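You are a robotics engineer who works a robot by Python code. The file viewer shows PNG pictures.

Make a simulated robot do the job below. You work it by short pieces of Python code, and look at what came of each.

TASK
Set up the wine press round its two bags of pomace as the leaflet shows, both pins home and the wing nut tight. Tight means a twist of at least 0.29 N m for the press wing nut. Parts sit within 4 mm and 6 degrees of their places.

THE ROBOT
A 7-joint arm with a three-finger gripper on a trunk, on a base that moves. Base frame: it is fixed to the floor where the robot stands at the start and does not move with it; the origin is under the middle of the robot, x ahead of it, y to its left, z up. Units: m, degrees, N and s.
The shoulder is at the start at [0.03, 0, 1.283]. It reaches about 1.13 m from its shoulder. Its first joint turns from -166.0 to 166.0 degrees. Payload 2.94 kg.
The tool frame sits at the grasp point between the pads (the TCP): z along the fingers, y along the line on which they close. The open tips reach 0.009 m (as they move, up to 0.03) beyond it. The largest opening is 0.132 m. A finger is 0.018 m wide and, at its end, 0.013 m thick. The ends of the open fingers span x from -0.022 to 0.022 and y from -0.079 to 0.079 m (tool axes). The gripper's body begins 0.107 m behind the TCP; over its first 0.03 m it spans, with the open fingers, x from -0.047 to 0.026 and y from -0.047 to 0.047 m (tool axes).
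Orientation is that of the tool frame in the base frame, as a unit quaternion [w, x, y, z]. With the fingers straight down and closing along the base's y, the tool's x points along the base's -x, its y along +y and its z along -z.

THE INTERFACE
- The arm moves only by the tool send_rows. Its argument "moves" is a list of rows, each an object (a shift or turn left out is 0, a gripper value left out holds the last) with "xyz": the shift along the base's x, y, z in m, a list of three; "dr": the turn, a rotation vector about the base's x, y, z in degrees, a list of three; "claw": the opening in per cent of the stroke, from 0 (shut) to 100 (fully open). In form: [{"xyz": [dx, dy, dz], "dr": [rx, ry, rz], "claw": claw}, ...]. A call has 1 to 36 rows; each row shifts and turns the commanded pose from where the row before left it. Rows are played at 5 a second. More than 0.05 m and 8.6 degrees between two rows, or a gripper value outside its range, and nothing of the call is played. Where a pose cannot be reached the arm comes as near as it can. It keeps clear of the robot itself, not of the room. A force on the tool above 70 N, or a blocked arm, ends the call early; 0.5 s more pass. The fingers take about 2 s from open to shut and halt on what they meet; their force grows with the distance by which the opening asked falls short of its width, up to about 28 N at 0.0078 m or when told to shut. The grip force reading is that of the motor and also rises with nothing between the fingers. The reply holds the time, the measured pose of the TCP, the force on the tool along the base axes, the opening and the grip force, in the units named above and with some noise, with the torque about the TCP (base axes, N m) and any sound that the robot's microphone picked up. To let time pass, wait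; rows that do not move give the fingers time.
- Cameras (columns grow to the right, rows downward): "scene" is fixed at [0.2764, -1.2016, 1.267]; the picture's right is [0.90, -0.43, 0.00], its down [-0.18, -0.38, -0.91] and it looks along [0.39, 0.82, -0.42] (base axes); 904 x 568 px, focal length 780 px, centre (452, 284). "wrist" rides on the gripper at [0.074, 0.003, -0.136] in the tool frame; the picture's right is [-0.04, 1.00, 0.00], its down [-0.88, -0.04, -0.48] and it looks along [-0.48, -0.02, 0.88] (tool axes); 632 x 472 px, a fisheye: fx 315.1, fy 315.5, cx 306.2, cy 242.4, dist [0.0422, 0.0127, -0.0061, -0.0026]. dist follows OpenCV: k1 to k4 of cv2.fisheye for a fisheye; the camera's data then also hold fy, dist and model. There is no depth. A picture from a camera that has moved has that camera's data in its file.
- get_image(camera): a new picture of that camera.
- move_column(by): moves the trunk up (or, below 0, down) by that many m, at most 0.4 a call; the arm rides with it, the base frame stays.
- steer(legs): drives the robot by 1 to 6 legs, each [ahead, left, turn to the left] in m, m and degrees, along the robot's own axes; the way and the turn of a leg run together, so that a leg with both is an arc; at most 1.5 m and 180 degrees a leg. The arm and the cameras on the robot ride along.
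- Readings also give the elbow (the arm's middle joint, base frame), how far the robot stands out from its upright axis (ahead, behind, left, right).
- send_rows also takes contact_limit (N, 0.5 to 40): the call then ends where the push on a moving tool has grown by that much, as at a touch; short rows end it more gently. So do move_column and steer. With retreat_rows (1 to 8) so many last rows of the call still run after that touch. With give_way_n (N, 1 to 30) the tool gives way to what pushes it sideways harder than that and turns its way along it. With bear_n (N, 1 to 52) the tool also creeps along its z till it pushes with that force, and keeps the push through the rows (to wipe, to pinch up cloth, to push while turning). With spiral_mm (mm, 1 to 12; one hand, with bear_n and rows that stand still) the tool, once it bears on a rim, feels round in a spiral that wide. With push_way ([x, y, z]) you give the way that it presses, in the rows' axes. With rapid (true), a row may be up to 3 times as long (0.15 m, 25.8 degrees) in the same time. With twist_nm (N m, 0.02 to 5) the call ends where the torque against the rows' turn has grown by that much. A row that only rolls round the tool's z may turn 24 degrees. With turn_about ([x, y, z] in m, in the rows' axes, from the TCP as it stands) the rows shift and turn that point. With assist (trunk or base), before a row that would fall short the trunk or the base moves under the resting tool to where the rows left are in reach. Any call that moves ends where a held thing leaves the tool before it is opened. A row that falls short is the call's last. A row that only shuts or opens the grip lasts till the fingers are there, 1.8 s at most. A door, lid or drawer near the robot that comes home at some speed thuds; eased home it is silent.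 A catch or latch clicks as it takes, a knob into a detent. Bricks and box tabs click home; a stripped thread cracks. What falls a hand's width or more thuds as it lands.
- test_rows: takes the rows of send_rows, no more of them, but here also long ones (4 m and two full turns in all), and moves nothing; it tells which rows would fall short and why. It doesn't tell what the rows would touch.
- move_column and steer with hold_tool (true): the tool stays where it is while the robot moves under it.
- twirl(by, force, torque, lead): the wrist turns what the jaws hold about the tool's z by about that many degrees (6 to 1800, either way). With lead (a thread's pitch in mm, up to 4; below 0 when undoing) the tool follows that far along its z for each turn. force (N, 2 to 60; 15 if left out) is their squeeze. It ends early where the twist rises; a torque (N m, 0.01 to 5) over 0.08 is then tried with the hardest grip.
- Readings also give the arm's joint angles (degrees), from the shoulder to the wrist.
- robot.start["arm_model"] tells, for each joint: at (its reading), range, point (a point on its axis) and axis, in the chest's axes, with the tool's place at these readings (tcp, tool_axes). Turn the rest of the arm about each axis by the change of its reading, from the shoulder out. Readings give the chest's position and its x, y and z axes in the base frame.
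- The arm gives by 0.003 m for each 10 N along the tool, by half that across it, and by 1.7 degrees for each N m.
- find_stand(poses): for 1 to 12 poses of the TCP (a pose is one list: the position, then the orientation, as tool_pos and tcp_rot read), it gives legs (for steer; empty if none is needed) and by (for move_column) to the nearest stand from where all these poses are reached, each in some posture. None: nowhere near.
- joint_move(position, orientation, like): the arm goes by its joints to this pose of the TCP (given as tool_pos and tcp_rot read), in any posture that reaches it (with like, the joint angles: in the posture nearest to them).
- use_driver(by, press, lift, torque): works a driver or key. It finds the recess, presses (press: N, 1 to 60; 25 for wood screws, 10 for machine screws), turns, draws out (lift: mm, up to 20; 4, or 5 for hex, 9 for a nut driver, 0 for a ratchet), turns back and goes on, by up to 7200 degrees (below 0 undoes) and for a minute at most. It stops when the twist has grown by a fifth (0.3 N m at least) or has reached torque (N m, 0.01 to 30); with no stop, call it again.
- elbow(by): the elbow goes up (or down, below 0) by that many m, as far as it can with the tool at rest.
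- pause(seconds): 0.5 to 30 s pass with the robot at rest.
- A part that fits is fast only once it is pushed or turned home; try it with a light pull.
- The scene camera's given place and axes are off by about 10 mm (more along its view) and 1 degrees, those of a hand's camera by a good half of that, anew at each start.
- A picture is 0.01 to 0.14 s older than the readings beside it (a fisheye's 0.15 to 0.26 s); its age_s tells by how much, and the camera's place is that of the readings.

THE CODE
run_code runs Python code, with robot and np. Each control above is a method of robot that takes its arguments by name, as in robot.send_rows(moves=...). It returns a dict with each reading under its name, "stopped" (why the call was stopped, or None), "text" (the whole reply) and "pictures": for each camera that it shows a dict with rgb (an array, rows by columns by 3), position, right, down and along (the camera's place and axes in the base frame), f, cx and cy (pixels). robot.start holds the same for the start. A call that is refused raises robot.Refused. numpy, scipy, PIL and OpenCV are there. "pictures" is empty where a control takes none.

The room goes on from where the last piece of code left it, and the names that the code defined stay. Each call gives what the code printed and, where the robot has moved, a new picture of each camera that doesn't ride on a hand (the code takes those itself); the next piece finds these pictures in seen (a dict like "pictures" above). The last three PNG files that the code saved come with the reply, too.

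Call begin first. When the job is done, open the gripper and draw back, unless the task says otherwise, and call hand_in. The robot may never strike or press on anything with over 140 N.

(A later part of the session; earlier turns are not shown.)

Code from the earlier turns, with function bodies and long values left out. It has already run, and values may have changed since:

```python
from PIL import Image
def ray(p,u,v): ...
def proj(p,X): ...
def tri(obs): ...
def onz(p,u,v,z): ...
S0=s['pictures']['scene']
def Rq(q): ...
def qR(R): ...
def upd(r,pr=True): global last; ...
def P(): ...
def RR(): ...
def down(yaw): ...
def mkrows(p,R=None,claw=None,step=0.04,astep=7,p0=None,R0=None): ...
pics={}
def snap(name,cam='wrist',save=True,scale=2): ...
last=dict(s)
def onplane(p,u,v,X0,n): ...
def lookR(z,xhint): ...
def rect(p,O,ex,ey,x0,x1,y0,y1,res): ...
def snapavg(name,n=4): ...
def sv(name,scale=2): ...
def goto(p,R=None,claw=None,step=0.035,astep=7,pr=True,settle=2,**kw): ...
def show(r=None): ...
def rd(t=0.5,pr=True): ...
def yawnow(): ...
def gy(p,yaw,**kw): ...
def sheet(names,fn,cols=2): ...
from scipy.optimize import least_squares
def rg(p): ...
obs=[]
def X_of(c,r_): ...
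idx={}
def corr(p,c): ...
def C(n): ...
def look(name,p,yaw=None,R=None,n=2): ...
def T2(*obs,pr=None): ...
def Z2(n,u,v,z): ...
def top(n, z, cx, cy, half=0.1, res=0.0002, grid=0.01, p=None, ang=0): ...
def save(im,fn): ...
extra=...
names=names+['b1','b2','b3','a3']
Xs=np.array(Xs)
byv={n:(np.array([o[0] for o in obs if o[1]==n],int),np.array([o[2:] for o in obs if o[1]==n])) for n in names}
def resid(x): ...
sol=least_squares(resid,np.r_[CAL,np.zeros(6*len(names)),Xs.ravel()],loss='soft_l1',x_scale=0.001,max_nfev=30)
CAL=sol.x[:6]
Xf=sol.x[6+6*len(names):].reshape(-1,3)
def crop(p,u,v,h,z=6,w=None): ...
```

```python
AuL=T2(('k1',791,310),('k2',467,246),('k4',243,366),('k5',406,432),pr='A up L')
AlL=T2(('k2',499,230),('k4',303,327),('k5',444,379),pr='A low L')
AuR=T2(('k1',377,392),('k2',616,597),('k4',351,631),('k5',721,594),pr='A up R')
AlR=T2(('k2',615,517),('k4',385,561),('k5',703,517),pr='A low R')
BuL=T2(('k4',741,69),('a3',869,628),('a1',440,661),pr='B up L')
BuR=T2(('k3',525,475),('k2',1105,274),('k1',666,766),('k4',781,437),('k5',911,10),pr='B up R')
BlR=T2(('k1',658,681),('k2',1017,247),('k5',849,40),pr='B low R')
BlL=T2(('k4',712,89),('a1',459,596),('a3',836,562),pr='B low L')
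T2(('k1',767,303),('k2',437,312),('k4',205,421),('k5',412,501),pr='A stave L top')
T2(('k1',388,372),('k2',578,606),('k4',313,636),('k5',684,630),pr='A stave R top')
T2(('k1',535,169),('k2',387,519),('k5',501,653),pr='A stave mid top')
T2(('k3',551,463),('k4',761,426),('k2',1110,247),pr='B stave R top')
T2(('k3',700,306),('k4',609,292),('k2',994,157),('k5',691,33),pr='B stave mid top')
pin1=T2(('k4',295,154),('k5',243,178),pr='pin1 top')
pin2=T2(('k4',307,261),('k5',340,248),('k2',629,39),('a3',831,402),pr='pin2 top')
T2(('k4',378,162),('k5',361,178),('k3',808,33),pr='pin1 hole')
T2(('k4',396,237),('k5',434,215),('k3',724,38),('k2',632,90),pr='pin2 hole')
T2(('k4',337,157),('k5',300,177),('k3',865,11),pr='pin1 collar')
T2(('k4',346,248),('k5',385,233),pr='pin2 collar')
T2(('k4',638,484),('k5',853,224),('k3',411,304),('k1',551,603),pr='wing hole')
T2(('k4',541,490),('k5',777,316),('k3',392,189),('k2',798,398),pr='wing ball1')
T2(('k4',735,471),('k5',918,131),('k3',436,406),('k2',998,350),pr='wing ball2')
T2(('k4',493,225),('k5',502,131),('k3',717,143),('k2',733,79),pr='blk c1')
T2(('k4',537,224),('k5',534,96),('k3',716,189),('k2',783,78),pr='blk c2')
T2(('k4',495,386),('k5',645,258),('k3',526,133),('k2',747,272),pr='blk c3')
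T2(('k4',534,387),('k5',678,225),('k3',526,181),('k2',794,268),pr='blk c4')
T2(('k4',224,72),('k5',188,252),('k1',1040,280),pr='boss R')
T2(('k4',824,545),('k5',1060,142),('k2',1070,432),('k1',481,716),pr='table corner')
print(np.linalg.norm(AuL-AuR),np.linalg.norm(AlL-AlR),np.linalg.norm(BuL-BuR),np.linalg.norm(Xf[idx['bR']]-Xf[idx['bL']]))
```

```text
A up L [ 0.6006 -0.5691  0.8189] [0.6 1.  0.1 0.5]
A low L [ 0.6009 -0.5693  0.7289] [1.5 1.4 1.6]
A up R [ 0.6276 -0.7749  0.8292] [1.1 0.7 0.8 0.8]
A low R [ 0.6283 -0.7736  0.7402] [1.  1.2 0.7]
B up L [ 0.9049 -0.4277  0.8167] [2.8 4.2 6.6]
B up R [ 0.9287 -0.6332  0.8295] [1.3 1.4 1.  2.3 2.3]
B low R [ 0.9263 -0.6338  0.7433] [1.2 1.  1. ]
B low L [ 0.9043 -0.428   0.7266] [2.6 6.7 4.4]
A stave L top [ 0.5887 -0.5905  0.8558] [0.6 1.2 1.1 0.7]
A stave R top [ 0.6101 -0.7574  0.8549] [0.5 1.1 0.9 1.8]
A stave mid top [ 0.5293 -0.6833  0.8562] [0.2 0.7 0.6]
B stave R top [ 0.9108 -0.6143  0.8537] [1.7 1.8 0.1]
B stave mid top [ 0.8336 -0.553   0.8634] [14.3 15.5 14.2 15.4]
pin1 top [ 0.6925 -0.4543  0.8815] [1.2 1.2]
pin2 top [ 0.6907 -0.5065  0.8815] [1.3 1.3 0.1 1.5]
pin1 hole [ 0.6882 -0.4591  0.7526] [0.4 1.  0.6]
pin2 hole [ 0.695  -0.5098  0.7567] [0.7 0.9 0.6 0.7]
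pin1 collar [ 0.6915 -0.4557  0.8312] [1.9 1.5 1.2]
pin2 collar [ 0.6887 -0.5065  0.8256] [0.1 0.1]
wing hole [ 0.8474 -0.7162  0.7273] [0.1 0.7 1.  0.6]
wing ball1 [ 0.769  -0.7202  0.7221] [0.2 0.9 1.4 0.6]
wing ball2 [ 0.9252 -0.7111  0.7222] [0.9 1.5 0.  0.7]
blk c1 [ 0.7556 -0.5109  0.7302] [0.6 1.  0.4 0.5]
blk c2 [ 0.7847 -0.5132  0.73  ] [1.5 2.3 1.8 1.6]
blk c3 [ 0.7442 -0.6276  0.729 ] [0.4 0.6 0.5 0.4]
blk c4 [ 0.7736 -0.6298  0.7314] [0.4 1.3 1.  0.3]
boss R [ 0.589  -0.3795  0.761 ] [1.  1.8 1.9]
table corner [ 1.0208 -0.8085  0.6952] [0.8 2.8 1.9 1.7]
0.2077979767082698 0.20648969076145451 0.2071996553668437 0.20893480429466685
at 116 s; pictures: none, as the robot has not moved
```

```python
from scipy.ndimage import map_coordinates
def fitc(Q):
    A=np.c_[2*Q,np.ones(len(Q))];x=np.linalg.lstsq(A,(Q**2).sum(1),rcond=None)[0]
    c=x[:2];R=np.sqrt(x[2]+c@c)
    s_=least_squares(lambda x:np.hypot(*(Q-x[:2]).T)-x[2],np.r_[c,R],loss='soft_l1',f_scale=0.0004)
    return s_.x[:2],s_.x[2],np.std(s_.fun)
def samp(p,X,f):
    uv=proj(p,X);I=f(p['rgb'].astype(float))
    return map_coordinates(I,[uv[...,1],uv[...,0]],order=3,mode='nearest')
def outline(p,c,z,f,angs,r0,r1):
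    rs=np.arange(r0,r1,0.0001);out=[]
    for a in np.radians(angs):
        X=np.c_[c[0]+rs*np.cos(a),c[1]+rs*np.sin(a),np.full(len(rs),z)]
        v=samp(p,X,f);g=np.convolve(np.gradient(v),np.ones(9)/9,'same');g[:6]=0;g[-6:]=0
        out.append(X[np.argmin(g),:2])
    return np.array(out)
fb=lambda I:(I[...,0]-I[...,1])/(I.sum(-1)+30)
for z in (0.812,0.818):
    Q=outline(C('b1'),[0.612,0.205],z,fb,np.arange(0,360,4),0.01,0.075)
    a=np.radians(13.3);t=np.array([np.cos(a),np.sin(a)]);nn=np.array([np.sin(a),-np.cos(a)])
    L=np.c_[(Q-[0.6128,0.2023])@t,(Q-[0.6128,0.2023])@nn]
    flat=L[(L[:,1]<-0.018)&(abs(L[:,0])<0.05)];arc=L[(L[:,1]>-0.005)]
    pf=np.polyfit(flat[:,0],flat[:,1],1);c_,R_,e_=fitc(arc)
    print(z,'flat',pf,'circle',c_,R_,e_,'offset',pf[1]-c_[1],'thick',c_[1]+R_-pf[1],'ext',L[:,0].min(),L[:,0].max())
import matplotlib
```

```text
0.812 flat [-0.0729 -0.0261] circle [ 0.0016 -0.0373] 0.07055933100386813 0.00019490722138921102 offset 0.011187615684692395 thick 0.05937171531917573 ext -0.06594430060754465 0.06862548695023893
0.818 flat [-0.0887 -0.026 ] circle [ 0.0006 -0.0366] 0.06915435948316474 0.00022066045880101667 offset 0.01057745884783148 thick 0.05857690063533326 ext -0.06555502905843374 0.07346077497688293
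Traceback (most recent call last):
  File "code21", line 26, in <module>
    import matplotlib
ModuleNotFoundError: No module named 'matplotlib'
at 116 s; pictures: none, as the robot has not moved
```

```python
save(np.vstack([np.hstack([top('b2',0.712,0.58,0.05,half=0.08,res=0.00025),top('b3',0.712,0.405,-0.052,half=0.08,res=0.00025)]),np.hstack([top('b3',0.703,0.438,0.123,half=0.08,res=0.00025),top('b3',0.723,0.438,0.123,half=0.04,res=0.000125)])]),'t.png')
```

```text
at 116 s; pictures: t.png
```

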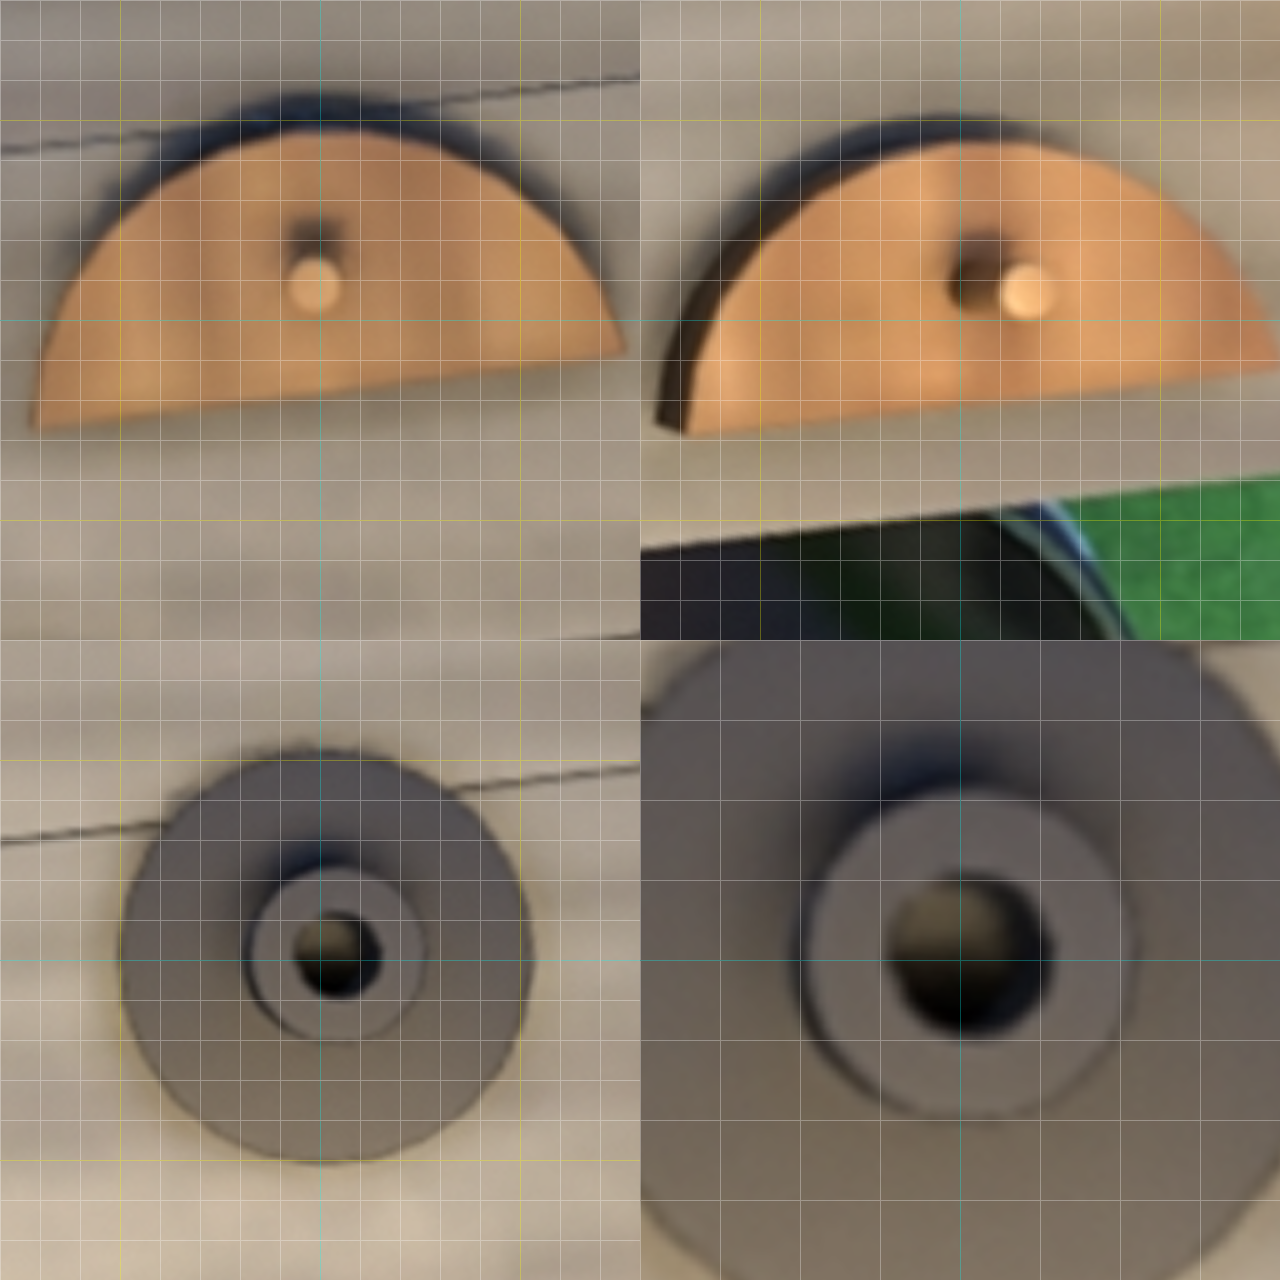

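```python
def claw(c,pr=True,wait=2):
    return upd(robot.send_rows(moves=[{'claw':c}]+[{'xyz':[0,0,0]}]*wait),pr)
goto([0.72,-0.62,1.05],down(-90),pr=False)
goto([0.56,-0.72,1.05],down(65),pr=False);rd(1)
ims=[];wims=[]
uv=proj(S0,P())
for c in (100,70,42,20,0):
    claw(c);rd(0.5,False)
    q=robot.get_image(camera='scene')['pictures']['scene'];pics['g%d'%c]=q
    ims.append(crop(q,uv[0],uv[1]-50,130,2,130));snapavg('gw%d'%c,1);wims.append('gw%d'%c)
ims.append(ims[0]*0)
save(np.vstack([np.hstack(ims[:3]),np.hstack(ims[3:])]),'t.png');sheet(wims[1:],'s1.png')
print(uv,proj(S0,P()+[0,0,-0.03]),proj(S0,P()+[0,0,0.107]))
```

```text
t 124.5 pos [0.5602, -0.7195, 1.0495] z [ 0.006 -0.006 -1.   ] yaw 65.3 F [0.8, 0.0, 0.3] M [0.01, 0.05, 0.0] w 0.1319 gf 0.1 j7 -110.2 stop None
    ['mean force: [0.06, 0.14, -0.03]']
t 125.2 pos [0.5602, -0.7195, 1.0495] z [ 0.006 -0.006 -1.   ] yaw 65.3 F [-0.4, -0.6, -0.4] M [0.01, -0.01, 0.02] w 0.1319 gf 0.0 j7 -110.2 stop None
    ['mean force: [0.19, -0.22, -0.34]']
t 127.1 pos [0.5606, -0.719, 1.0494] z [-0.002 -0.004 -1.   ] yaw 65.3 F [-0.8, -0.7, 0.4] M [0.0, -0.01, 0.01] w 0.0921 gf 0.1 j7 -110.0 stop None
    ['mean force: [0.15, 0.0, -0.06]']
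t 129.0 pos [0.5603, -0.7192, 1.0492] z [ 0.    -0.004 -1.   ] yaw 65.3 F [-1.3, 0.6, -0.2] M [0.04, 0.01, 0.02] w 0.0549 gf 0.0 j7 -110.1 stop None
    ['mean force: [-0.14, -0.37, 0.11]']
t 130.9 pos [0.56, -0.7184, 1.049] z [ 0.    -0.004 -1.   ] yaw 65.3 F [1.1, 0.2, -0.6] M [-0.01, -0.01, -0.01] w 0.0258 gf 0.0 j7 -110.0 stop None
    ['mean force: [-0.02, -0.13, 0.0]']
t 132.8 pos [0.56, -0.7187, 1.0485] z [ 0.002 -0.006 -1.   ] yaw 65.3 F [0.1, -0.1, -0.3] M [-0.03, 0.0, -0.01] w 0.0 gf 23.2 j7 -110.1 stop None
    ['mean force: [-0.2, 0.0, 0.03]']
[512.5191 234.027 ] [510.4917 270.698 ] [516.6092  94.0817]
at 133 s; pictures: scene, t.png, s1.png
```

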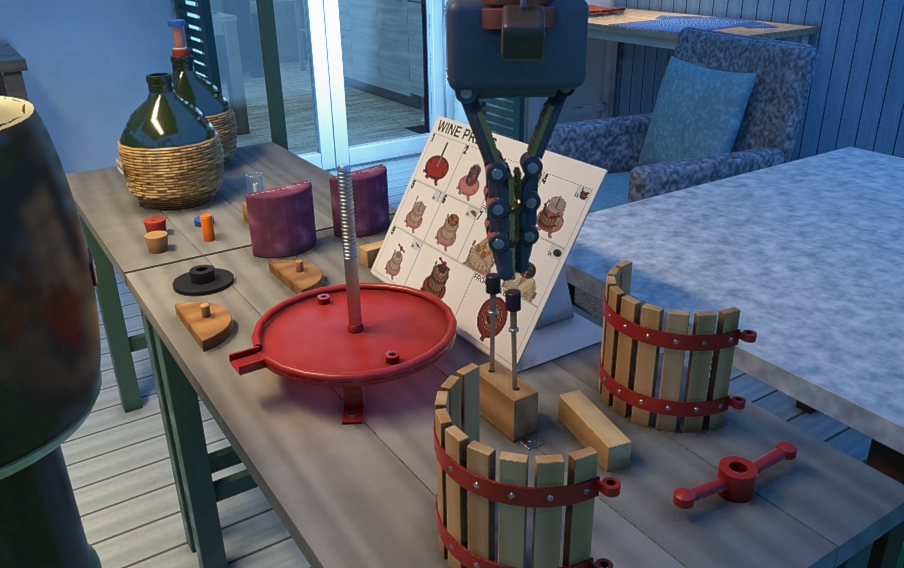

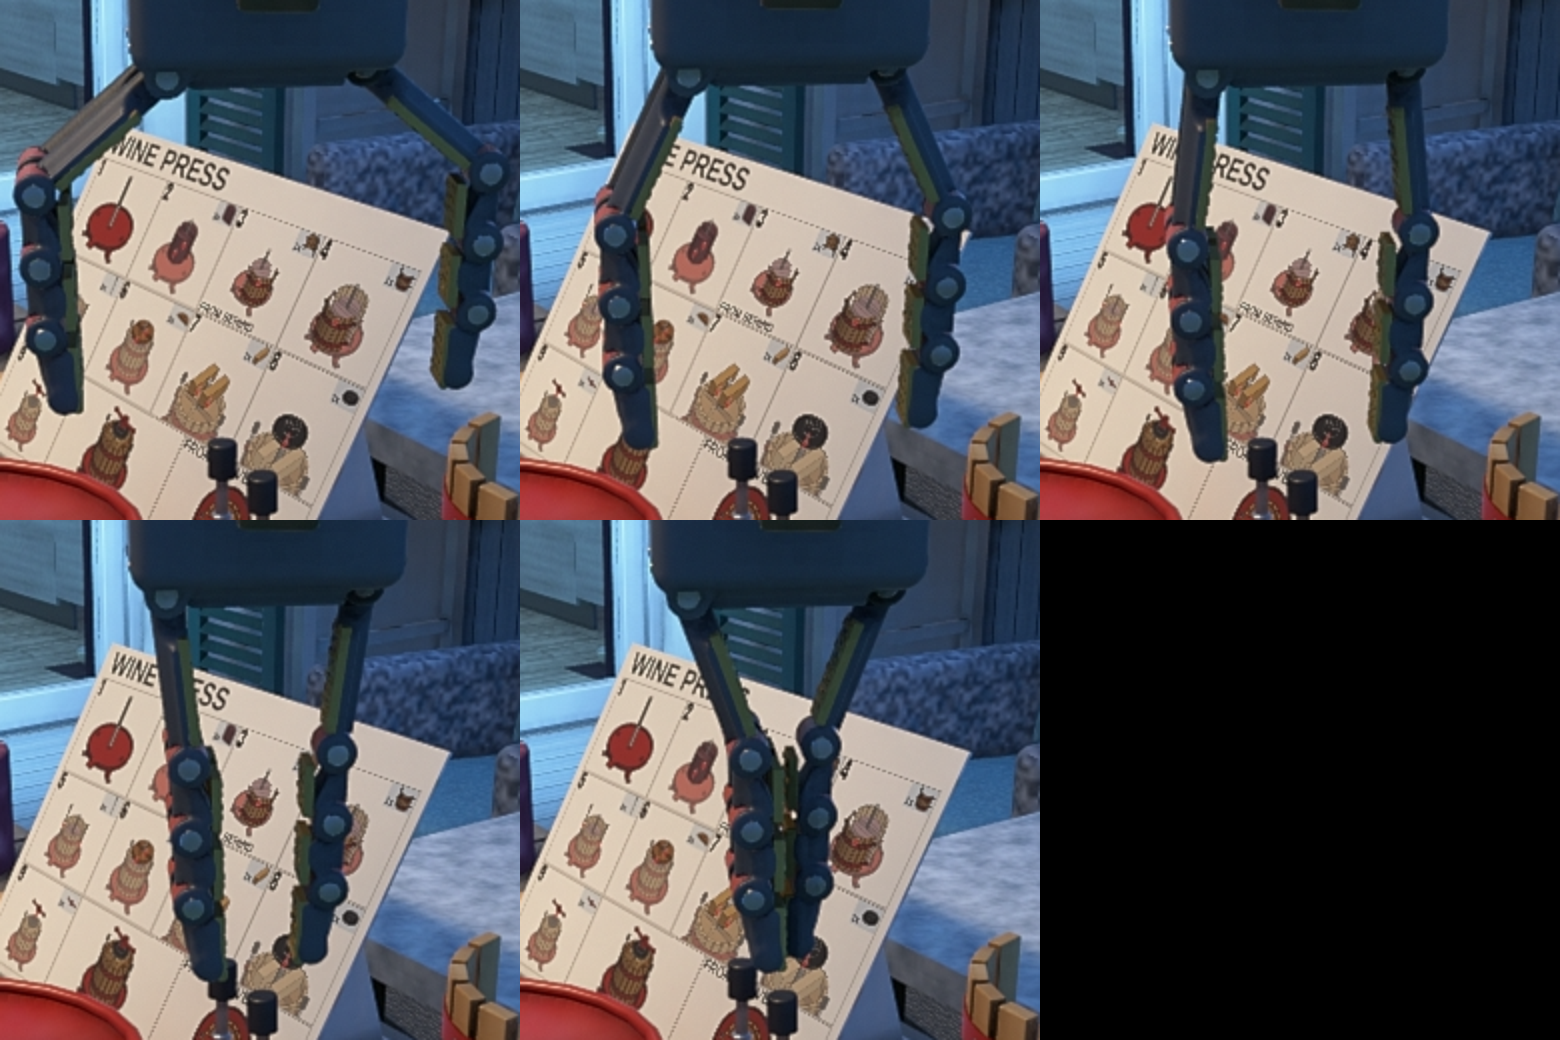

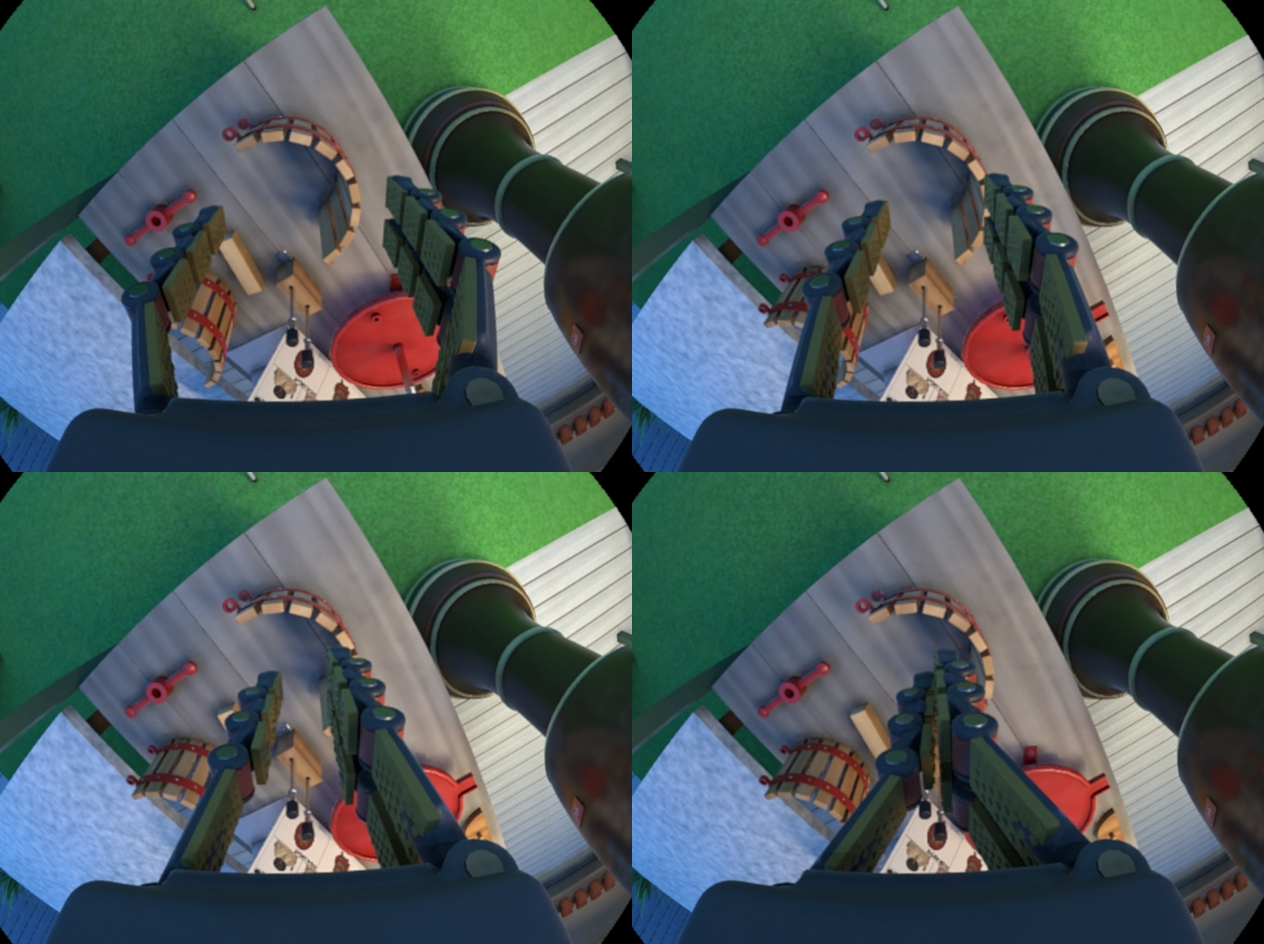

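```python
PC=np.array([0.5787,-0.2762]);PA=6.5
U=np.array([np.cos(np.radians(PA)),np.sin(np.radians(PA)),0]);V=np.array([-U[1],U[0],0]);Zv=np.array([0,0,1.])
def pf(u,v,z): return np.r_[PC,z]+u*U+v*V
def topf(X):
    d=np.array(X,float)-np.r_[PC,0];return np.array([d@U,d@V,d[2]])
def fine(p,R,n=3,tol=0.0006,pr=True,**kw):
    for i in range(n):
        e_=np.linalg.norm(np.array(p)-P());a_=np.degrees((R*RR().inv()).magnitude())
        if e_<tol and a_<0.4: break
        goto(p,R,pr=False,settle=3,**kw)
    if pr: show()
def edges(p,X0,dirs,half,f,sign=-1):
    # sub-pixel edges: search from X0-half*dir to X0+half*dir
    ss=np.arange(-half,half,0.0001);out=[]
    for x,d in zip(X0,dirs):
        X=np.array(x)+ss[:,None]*np.array(d)
        g=np.convolve(np.gradient(samp(p,X,f)),np.ones(9)/9,'same')*sign;g[:6]=0;g[-6:]=0
        out.append(X[np.argmax(g)])
    return np.array(out)
def fitbag(p,c,ang,z,f=fb,R0=0.070,g=0.0155,half=0.005,arcs=(-65,65)):
    # c: circle centre guess, ang: direction from the flat to the apex
    a=np.radians(ang);nn=np.array([np.cos(a),np.sin(a),0]);t=np.array([-nn[1],nn[0],0]);c=np.r_[c[:2],z]
    F=edges(p,[c+g*nn+k*t for k in np.linspace(-0.05,0.05,21)],[-nn]*21,half,f)
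    D=[nn*np.cos(b)+t*np.sin(b) for b in np.radians(np.linspace(*arcs,31))]
    A=edges(p,[c+R0*d for d in D],D,half,f)
    c2,R2,e2=fitc(A[:,:2]);pl=np.polyfit((F-c)@t,(F-c)@nn,1)
    ang2=ang-np.degrees(pl[0]);g2=pl[1]-(np.r_[c2,z]-c)@nn
    print('centre',c2,'R %.4f err %.4f ang %.1f flat off %.4f thick %.4f'%(R2,e2,ang2,g2,R2-g2))
    return c2,R2,ang2,g2
claw(100,False)
goto([0.5,-0.4,1.08],down(13),pr=False)
goto([0.55,0.1,1.08],down(13),pr=False)
fine([0.66,0.208,0.90],down(13.3));rd(0.5,False);snapavg('b4');sv('b4')
for n in ('b1','b4'):
    for z in (0.812,0.818): fitbag(C(n),[0.605,0.238],13.3-90,z)
```

```text
t 148.1 pos [0.6594, 0.2084, 0.9003] z [ 0.002 -0.002 -1.   ] yaw 13.2 F [0.4, 0.5, -0.2] M [0.03, -0.02, -0.04] w 0.1316 gf 0.0 j7 25.8 stop None
    ['mean force: [-0.13, -0.06, -0.04]']
centre [0.6058 0.2392] R 0.0708 err 0.0009 ang -76.6 flat off 0.0137 thick 0.0572
centre [0.605  0.2384] R 0.0695 err 0.0007 ang -76.7 flat off 0.0135 thick 0.0560
centre [0.6054 0.2385] R 0.0711 err 0.0007 ang -76.7 flat off 0.0134 thick 0.0577
centre [0.6048 0.2373] R 0.0692 err 0.0006 ang -76.8 flat off 0.0130 thick 0.0562
at 149 s; pictures: scene, b4.png
```

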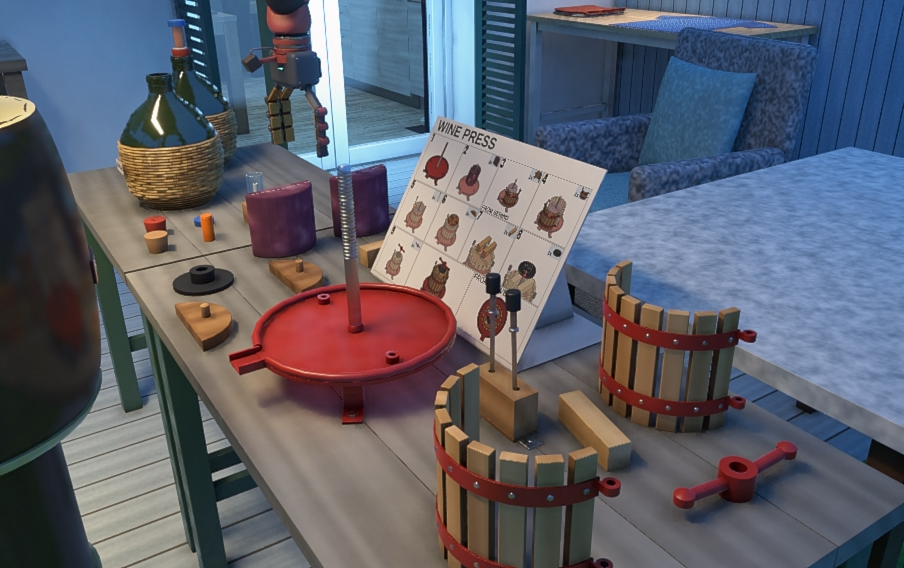

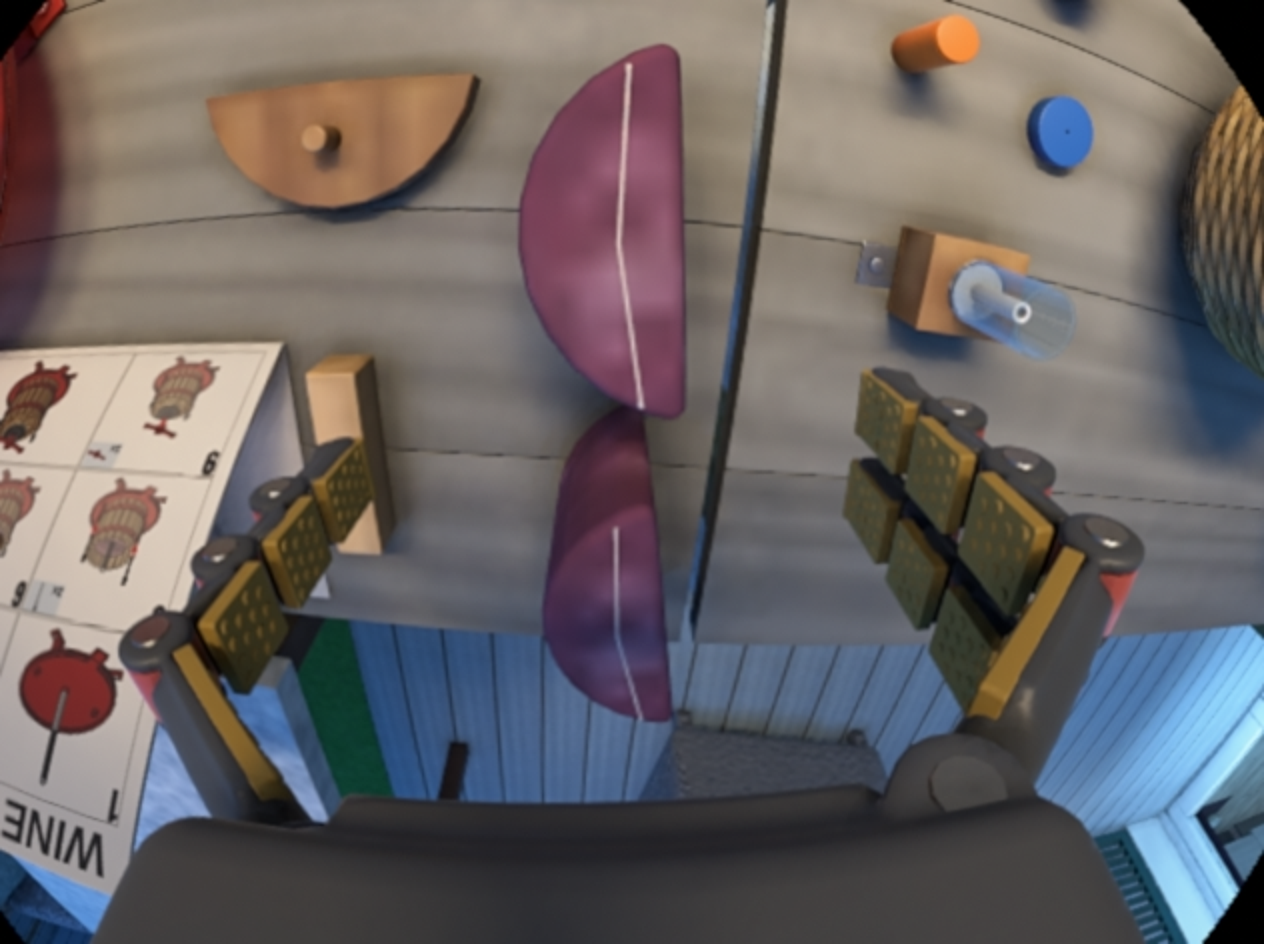

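```python
goto([0.6146,0.1976,0.88],down(13.3),claw=66,pr=False)
fine([0.6146,0.1976,0.87],down(13.3))
goto([0.6146,0.1976,0.803],down(13.3),contact_limit=6)
fine([0.6146,0.1976,0.803],down(13.3))
claw(0,wait=4)
snapavg('b5',1);sv('b5')
zpick=P()[2]
goto(P()+[0,0,0.03],step=0.01);rd(1)
snapavg('b6',1);sv('b6')
```

```text
t 152.6 pos [0.6154, 0.1973, 0.8683] z [-0.002  0.002 -1.   ] yaw 13.6 F [-0.3, -0.3, 0.5] M [-0.01, -0.01, 0.0] w 0.0867 gf 0.1 j7 26.6 stop None
    ['mean force: [0.07, 0.1, -0.18]']
t 155.8 pos [0.6125, 0.1991, 0.8027] z [ 0.002 -0.002 -1.   ] yaw 13.1 F [-0.1, -0.2, -0.2] M [-0.01, 0.02, -0.03] w 0.0867 gf 0.0 j7 27.5 stop None
    ['mean force: [-0.53, -0.03, -0.2]']
t 156.7 pos [0.6148, 0.1972, 0.8027] z [ 0.002 -0.002 -1.   ] yaw 13.1 F [0.8, 0.1, 0.7] M [-0.01, 0.01, -0.01] w 0.0867 gf 0.0 j7 27.3 stop None
    ['mean force: [0.27, -0.34, 0.25]']
t 158.9 pos [0.615, 0.1968, 0.8023] z [-0.002  0.004 -1.   ] yaw 13.2 F [1.9, -0.8, 0.4] M [0.04, 0.06, 0.02] w 0.0576 gf 27.2 j7 26.4 stop None
    ['mean force: [0.67, -0.45, 0.16]']
t 160.2 pos [0.6141, 0.1977, 0.8339] z [-0.002 -0.    -1.   ] yaw 13.2 F [0.5, 0.4, -6.9] M [-0.03, 0.0, -0.02] w 0.0576 gf 27.4 j7 26.9 stop None
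    ['mean force: [-0.3, 0.04, -7.2]']
t 161.2 pos [0.6143, 0.1978, 0.8341] z [-0.002 -0.    -1.   ] yaw 13.2 F [0.5, -0.3, -7.5] M [-0.03, -0.03, 0.01] w 0.0576 gf 27.5 j7 26.8 stop None
    ['mean force: [0.01, 0.21, -7.0]']
at 161 s; pictures: scene, b5.png, b6.png
```

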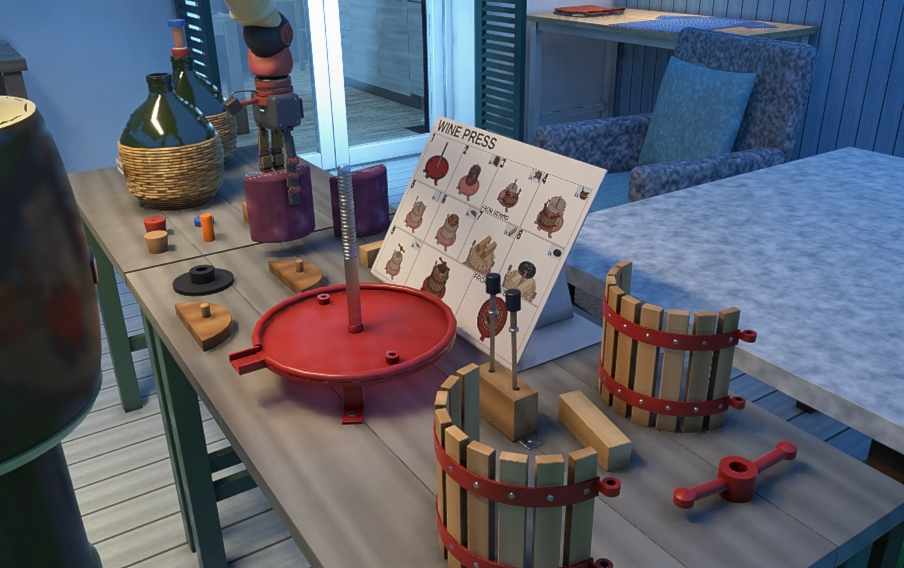

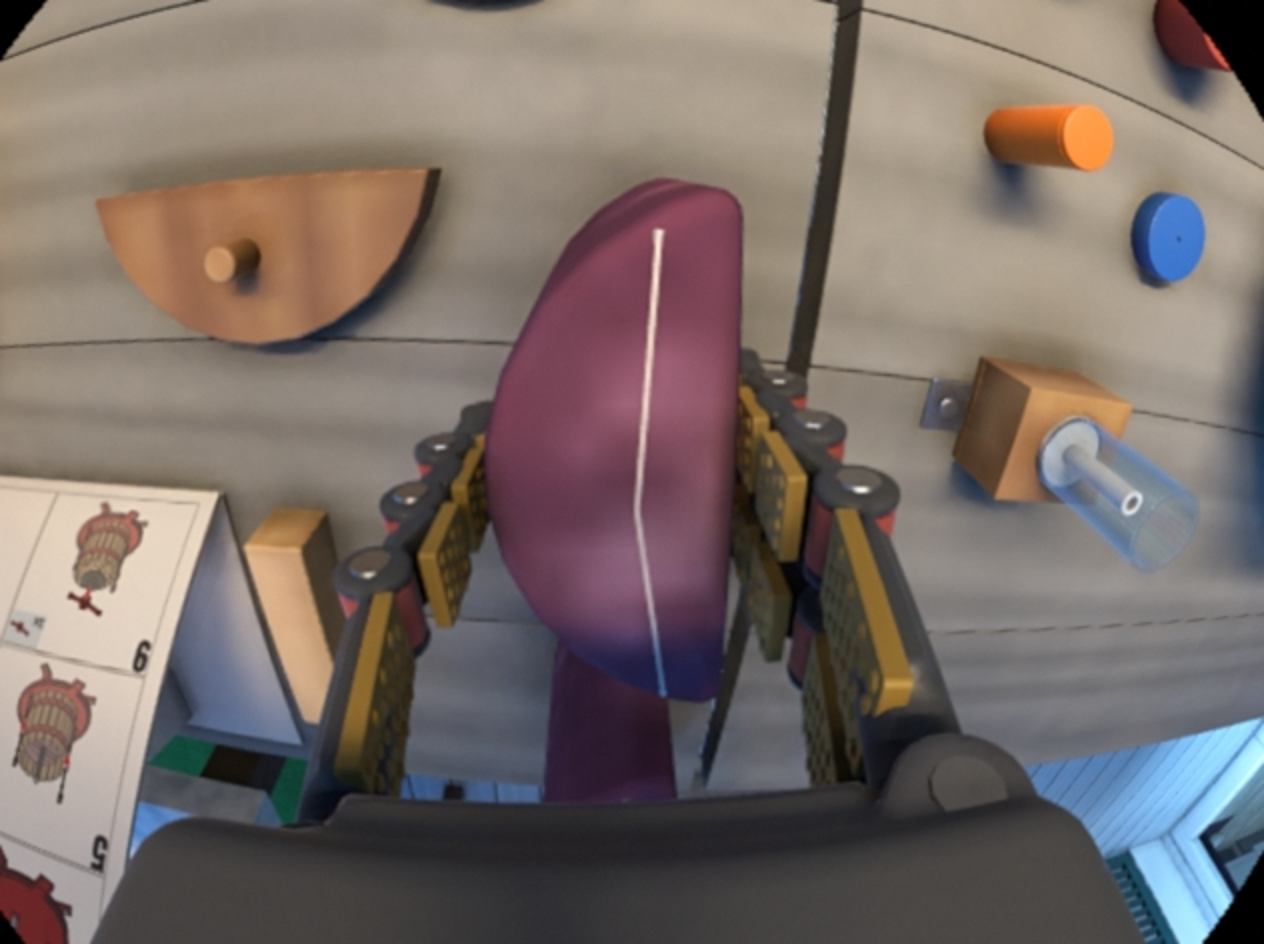

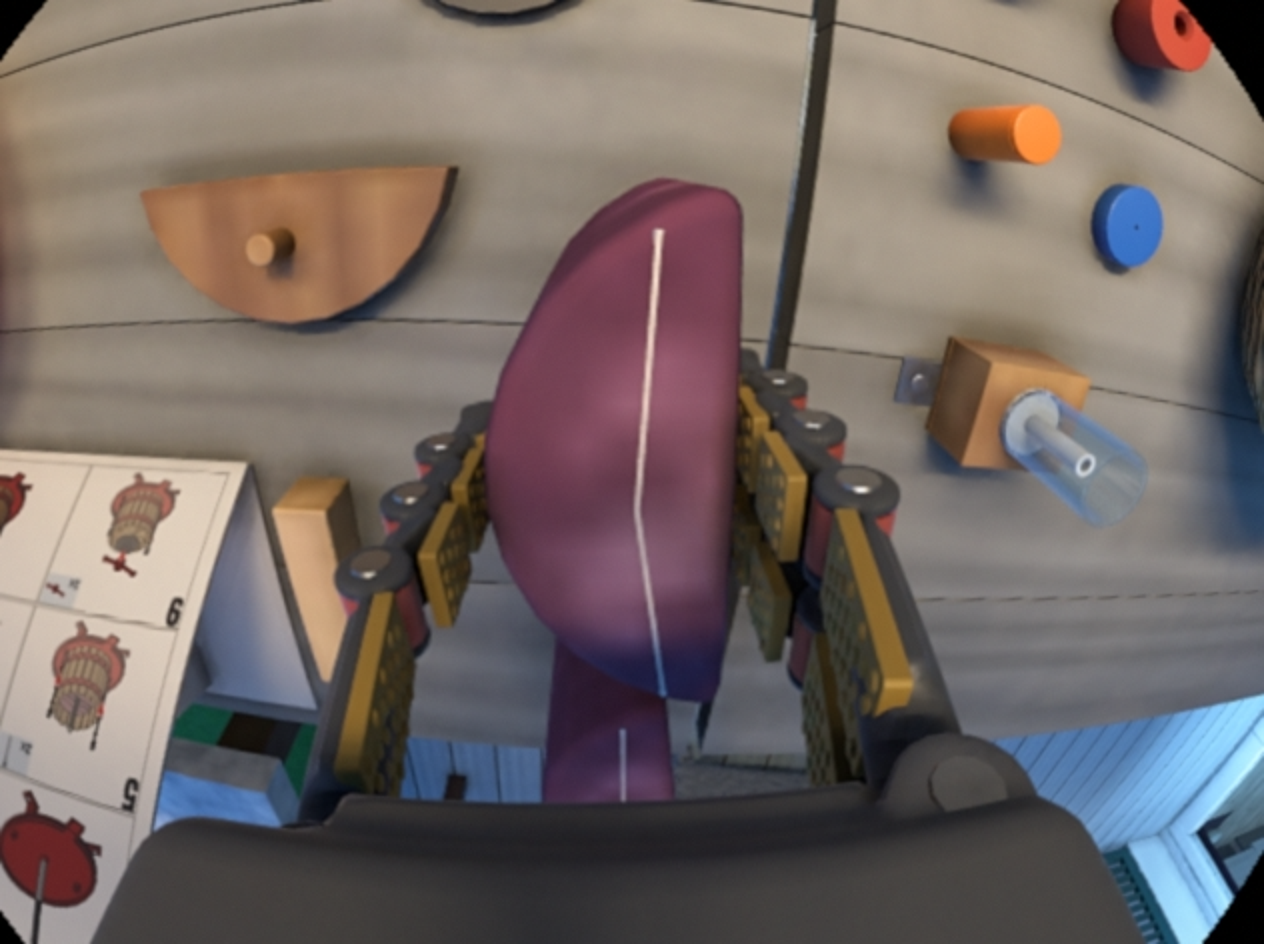

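```python
goto(P()*[1,1,0]+[0,0,0.93],step=0.02,pr=False)
goto([0.59,0.02,0.93],down(96.5),step=0.02,astep=6,pr=False)
goto(pf(0.078,0.14,0.92),down(96.5),step=0.02)
goto(pf(0.078,0.0,0.90),down(96.5),step=0.015)
fine(pf(0.078,0.0,0.89),down(96.5));rd(0.5,False)
snapavg('b7',1);sv('b7')
```

```text
t 168.5 pos [0.6393, -0.1276, 0.9218] z [ 0.    -0.003 -1.   ] yaw 96.3 F [-0.9, -0.1, -7.6] M [-0.02, -0.07, 0.02] w 0.0576 gf 27.4 j7 -84.3 stop None
    ['mean force: [0.31, -0.98, -6.95]']
t 171.2 pos [0.6569, -0.2697, 0.8993] z [ 0. -0. -1.] yaw 96.6 F [-0.3, -0.7, -8.4] M [0.04, 0.0, 0.01] w 0.0576 gf 27.8 j7 -99.6 stop None
    ['mean force: [0.11, -0.02, -7.54]']
t 174.6 pos [0.6567, -0.2691, 0.8923] z [ 0. -0. -1.] yaw 96.6 F [0.6, 0.7, -7.4] M [-0.02, -0.04, 0.01] w 0.0576 gf 27.5 j7 -99.5 stop None
    ['mean force: [0.13, -0.53, -7.1]']
at 175 s; pictures: scene, b7.png
```

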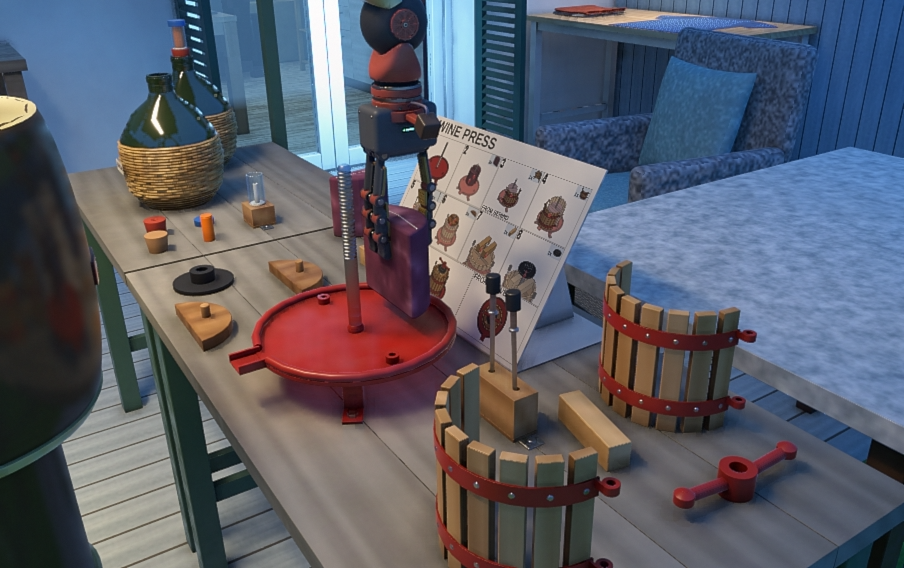

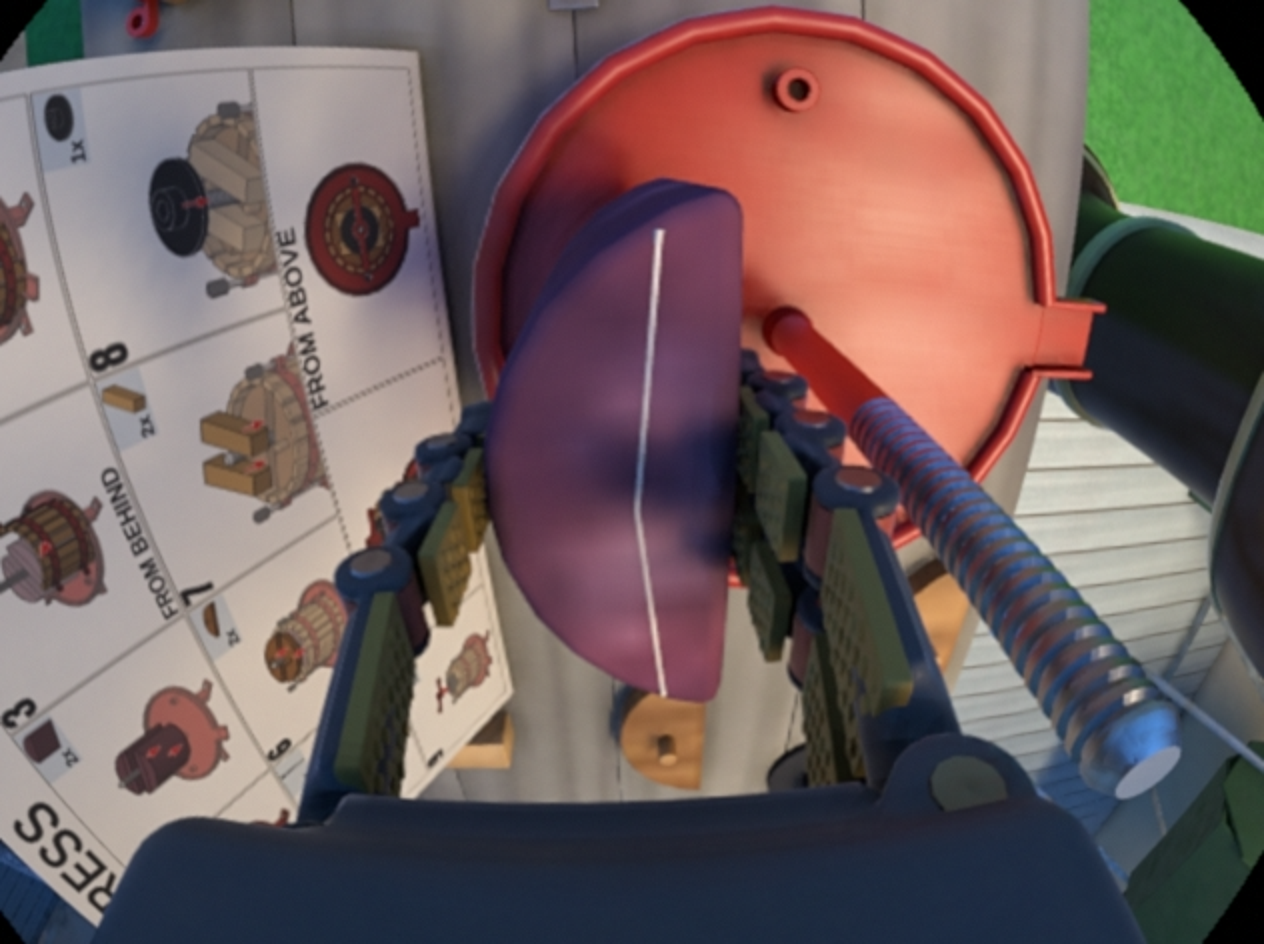

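```python
tg=pf(0.078,0.0,0.89);print(tg)
for i in range(5):
    d=tg-P();upd(robot.send_rows(moves=[{'xyz':d.tolist()}]+[{'xyz':[0,0,0]}]*3),False);print('cmd',d,'->',P()-tg,last['joint angles'],last['chest position'])
    rd(0.5,False);print('    ',P()-tg)
```

```text
[ 0.6562 -0.2674  0.89  ]
cmd [-0.0006  0.0018 -0.0022] -> [ 0.0013  0.0021 -0.0001] [0.4, 31.1, 40.5, 83.4, 2.7, 25.3, -99.4] [0.0742, -0.2597, 1.2888]
     [ 0.0012  0.0022 -0.0001]
cmd [-0.0012 -0.0022  0.0001] -> [ 0.0007  0.0002 -0.0014] [0.6, 31.0, 40.5, 83.5, 2.6, 25.3, -99.6] [0.0742, -0.2596, 1.2888]
     [ 0.0007  0.0001 -0.0013]
cmd [-0.0007 -0.0001  0.0013] -> [-0.001  -0.0017 -0.0003] [0.7, 30.7, 40.6, 83.8, 2.7, 25.2, -99.7] [0.0741, -0.2596, 1.2888]
     [-0.0009 -0.0016 -0.0003]
cmd [0.0009 0.0016 0.0003] -> [-0.0005 -0.0004 -0.0009] [0.5, 30.9, 40.5, 83.6, 2.6, 25.3, -99.5] [0.0742, -0.2597, 1.2888]
     [-0.0007 -0.0003 -0.0009]
cmd [0.0007 0.0003 0.0009] -> [ 0.     -0.     -0.0005] [0.5, 30.9, 40.5, 83.6, 2.6, 25.3, -99.5] [0.0741, -0.2596, 1.2888]
     [ 0.     -0.     -0.0005]
at 182 s; pictures: scene
```

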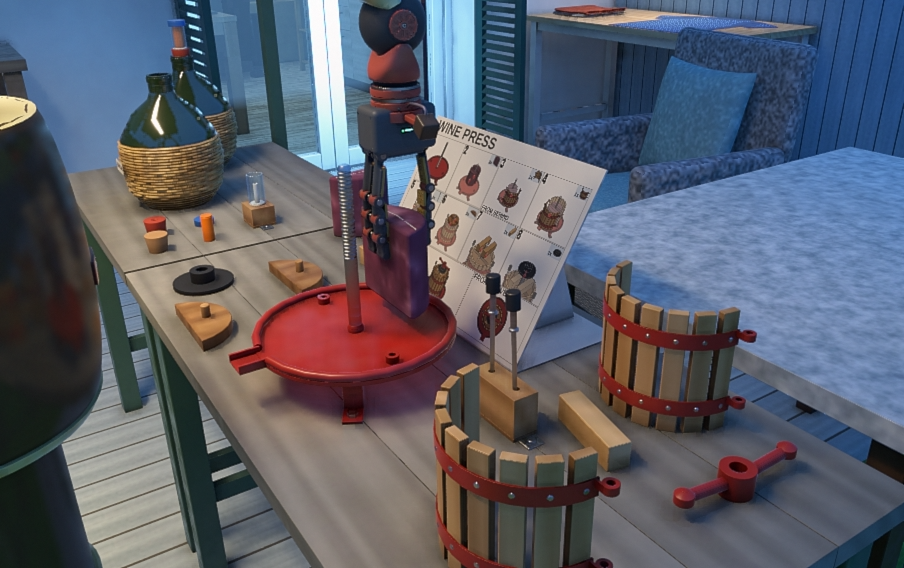

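```python
Z0={'xyz':[0,0,0]}
def fine(p,R,n=7,tol=0.0007,atol=0.3,pr=True,gain=0.6,mask=(1,1,1),**kw):
    p=np.array(p,float)
    if np.linalg.norm((p-P())*mask)>0.004 or np.degrees((R*RR().inv()).magnitude())>2: goto(p,R,pr=False,settle=3,**kw)
    for i in range(n):
        d=(p-P())*mask;rv=(R*RR().inv()).as_rotvec(degrees=True)
        if np.linalg.norm(d)<tol and np.linalg.norm(rv)<atol: break
        r=upd(robot.send_rows(moves=[{'xyz':(d*gain).tolist(),'dr':(rv*gain).tolist()}]+[Z0]*2,**kw),False)
        if r['stopped']: break
    if pr: show();print('   err mm',np.round((P()-p)*1000,1),'press frame',topf(P()))
def step(d,n=1,pr=True,settle=2,dr=(0,0,0),**kw):
    d=np.array(d,float)/n
    r=upd(robot.send_rows(moves=[{'xyz':d.tolist(),'dr':(np.array(dr)/n).tolist()}]*n+[Z0]*settle,**kw),pr)
    if pr: print('   press frame',topf(P()))
    return r
fine(pf(0.078,0,0.868),down(96.5))
step([0,0,-0.024],12,contact_limit=4)
rd(1)
```

```text
t 188.2 pos [0.6559, -0.2678, 0.8681] z [-0.     0.003 -1.   ] yaw 96.3 F [0.0, 0.0, -7.8] M [0.03, -0.04, 0.0] w 0.0576 gf 27.5 j7 -99.3 stop None
    ['mean force: [0.18, -0.03, -6.96]']
   err mm [-0.3 -0.4  0.1] press frame [ 0.0777 -0.0004  0.8681]
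t 189.6 pos [0.6555, -0.267, 0.8633] z [-0.     0.003 -1.   ] yaw 96.3 F [1.0, -0.2, -7.8] M [0.0, -0.01, 0.01] w 0.0576 gf 27.4 j7 -99.5 stop stopped in row 4: the force on the tool changed by as much as was asked; the commanded pose now lies on the row's line, as far along as the tool got
    ["stopped in row 4: the force on the tool changed by as much as was asked; the commanded pose now lies on the row's line, as far along as the tool got"]
   press frame [0.0773 0.0004 0.8633]
t 190.6 pos [0.6556, -0.2669, 0.8635] z [-0.     0.003 -1.   ] yaw 96.3 F [-0.1, 0.1, -7.5] M [0.02, -0.02, 0.0] w 0.0576 gf 27.2 j7 -99.4 stop None
    ['mean force: [0.15, -0.35, -7.23]']
at 191 s; pictures: scene
```

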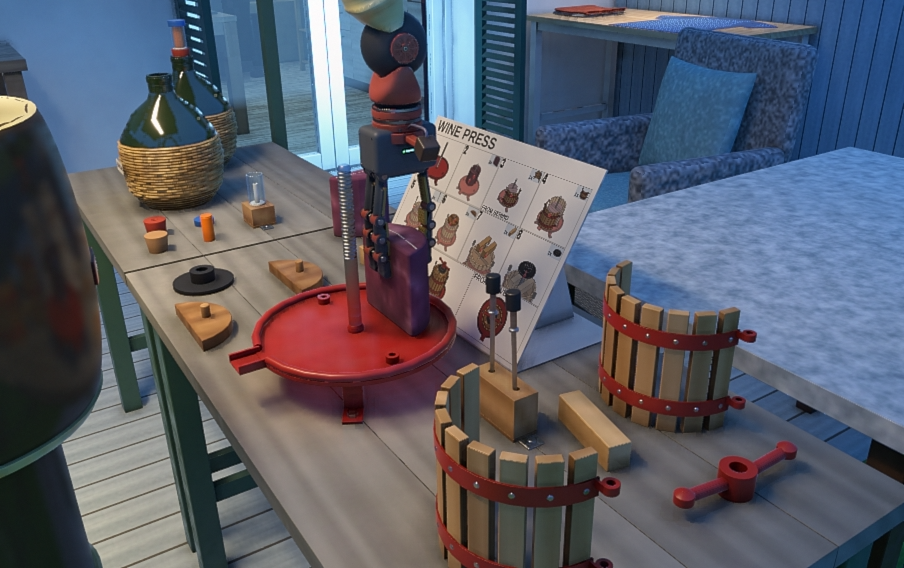

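```python
def mf(r=None):
    r=r or last
    return np.array(r['mean force']) if 'mean force' in r else np.array(r['ft_force'])
def creep(d,n,cond,pr=True,settle=4):
    for i in range(n):
        r=upd(robot.send_rows(moves=[{'xyz':list(map(float,d))}]+[Z0]*settle),False)
        if pr: print(topf(P()),'F',mf(),'M',r['moment'],r['stopped'] or '')
        if cond(mf()) or r['stopped']: break
creep([0,0,-0.001],14,lambda f:f[2]>-1.5)
```

```text
[0.0779 0.0006 0.8631] F [ 0.07  0.42 -5.83] M [-0.03, -0.05, 0.02] 
[0.0775 0.0005 0.8629] F [ 0.51  0.03 -2.59] M [0.41, -0.11, 0.07] 
[ 0.0776 -0.0017  0.8639] F [-1.23  0.86  0.61] M [-0.15, 0.08, -0.08]
at 194 s; pictures: scene
```

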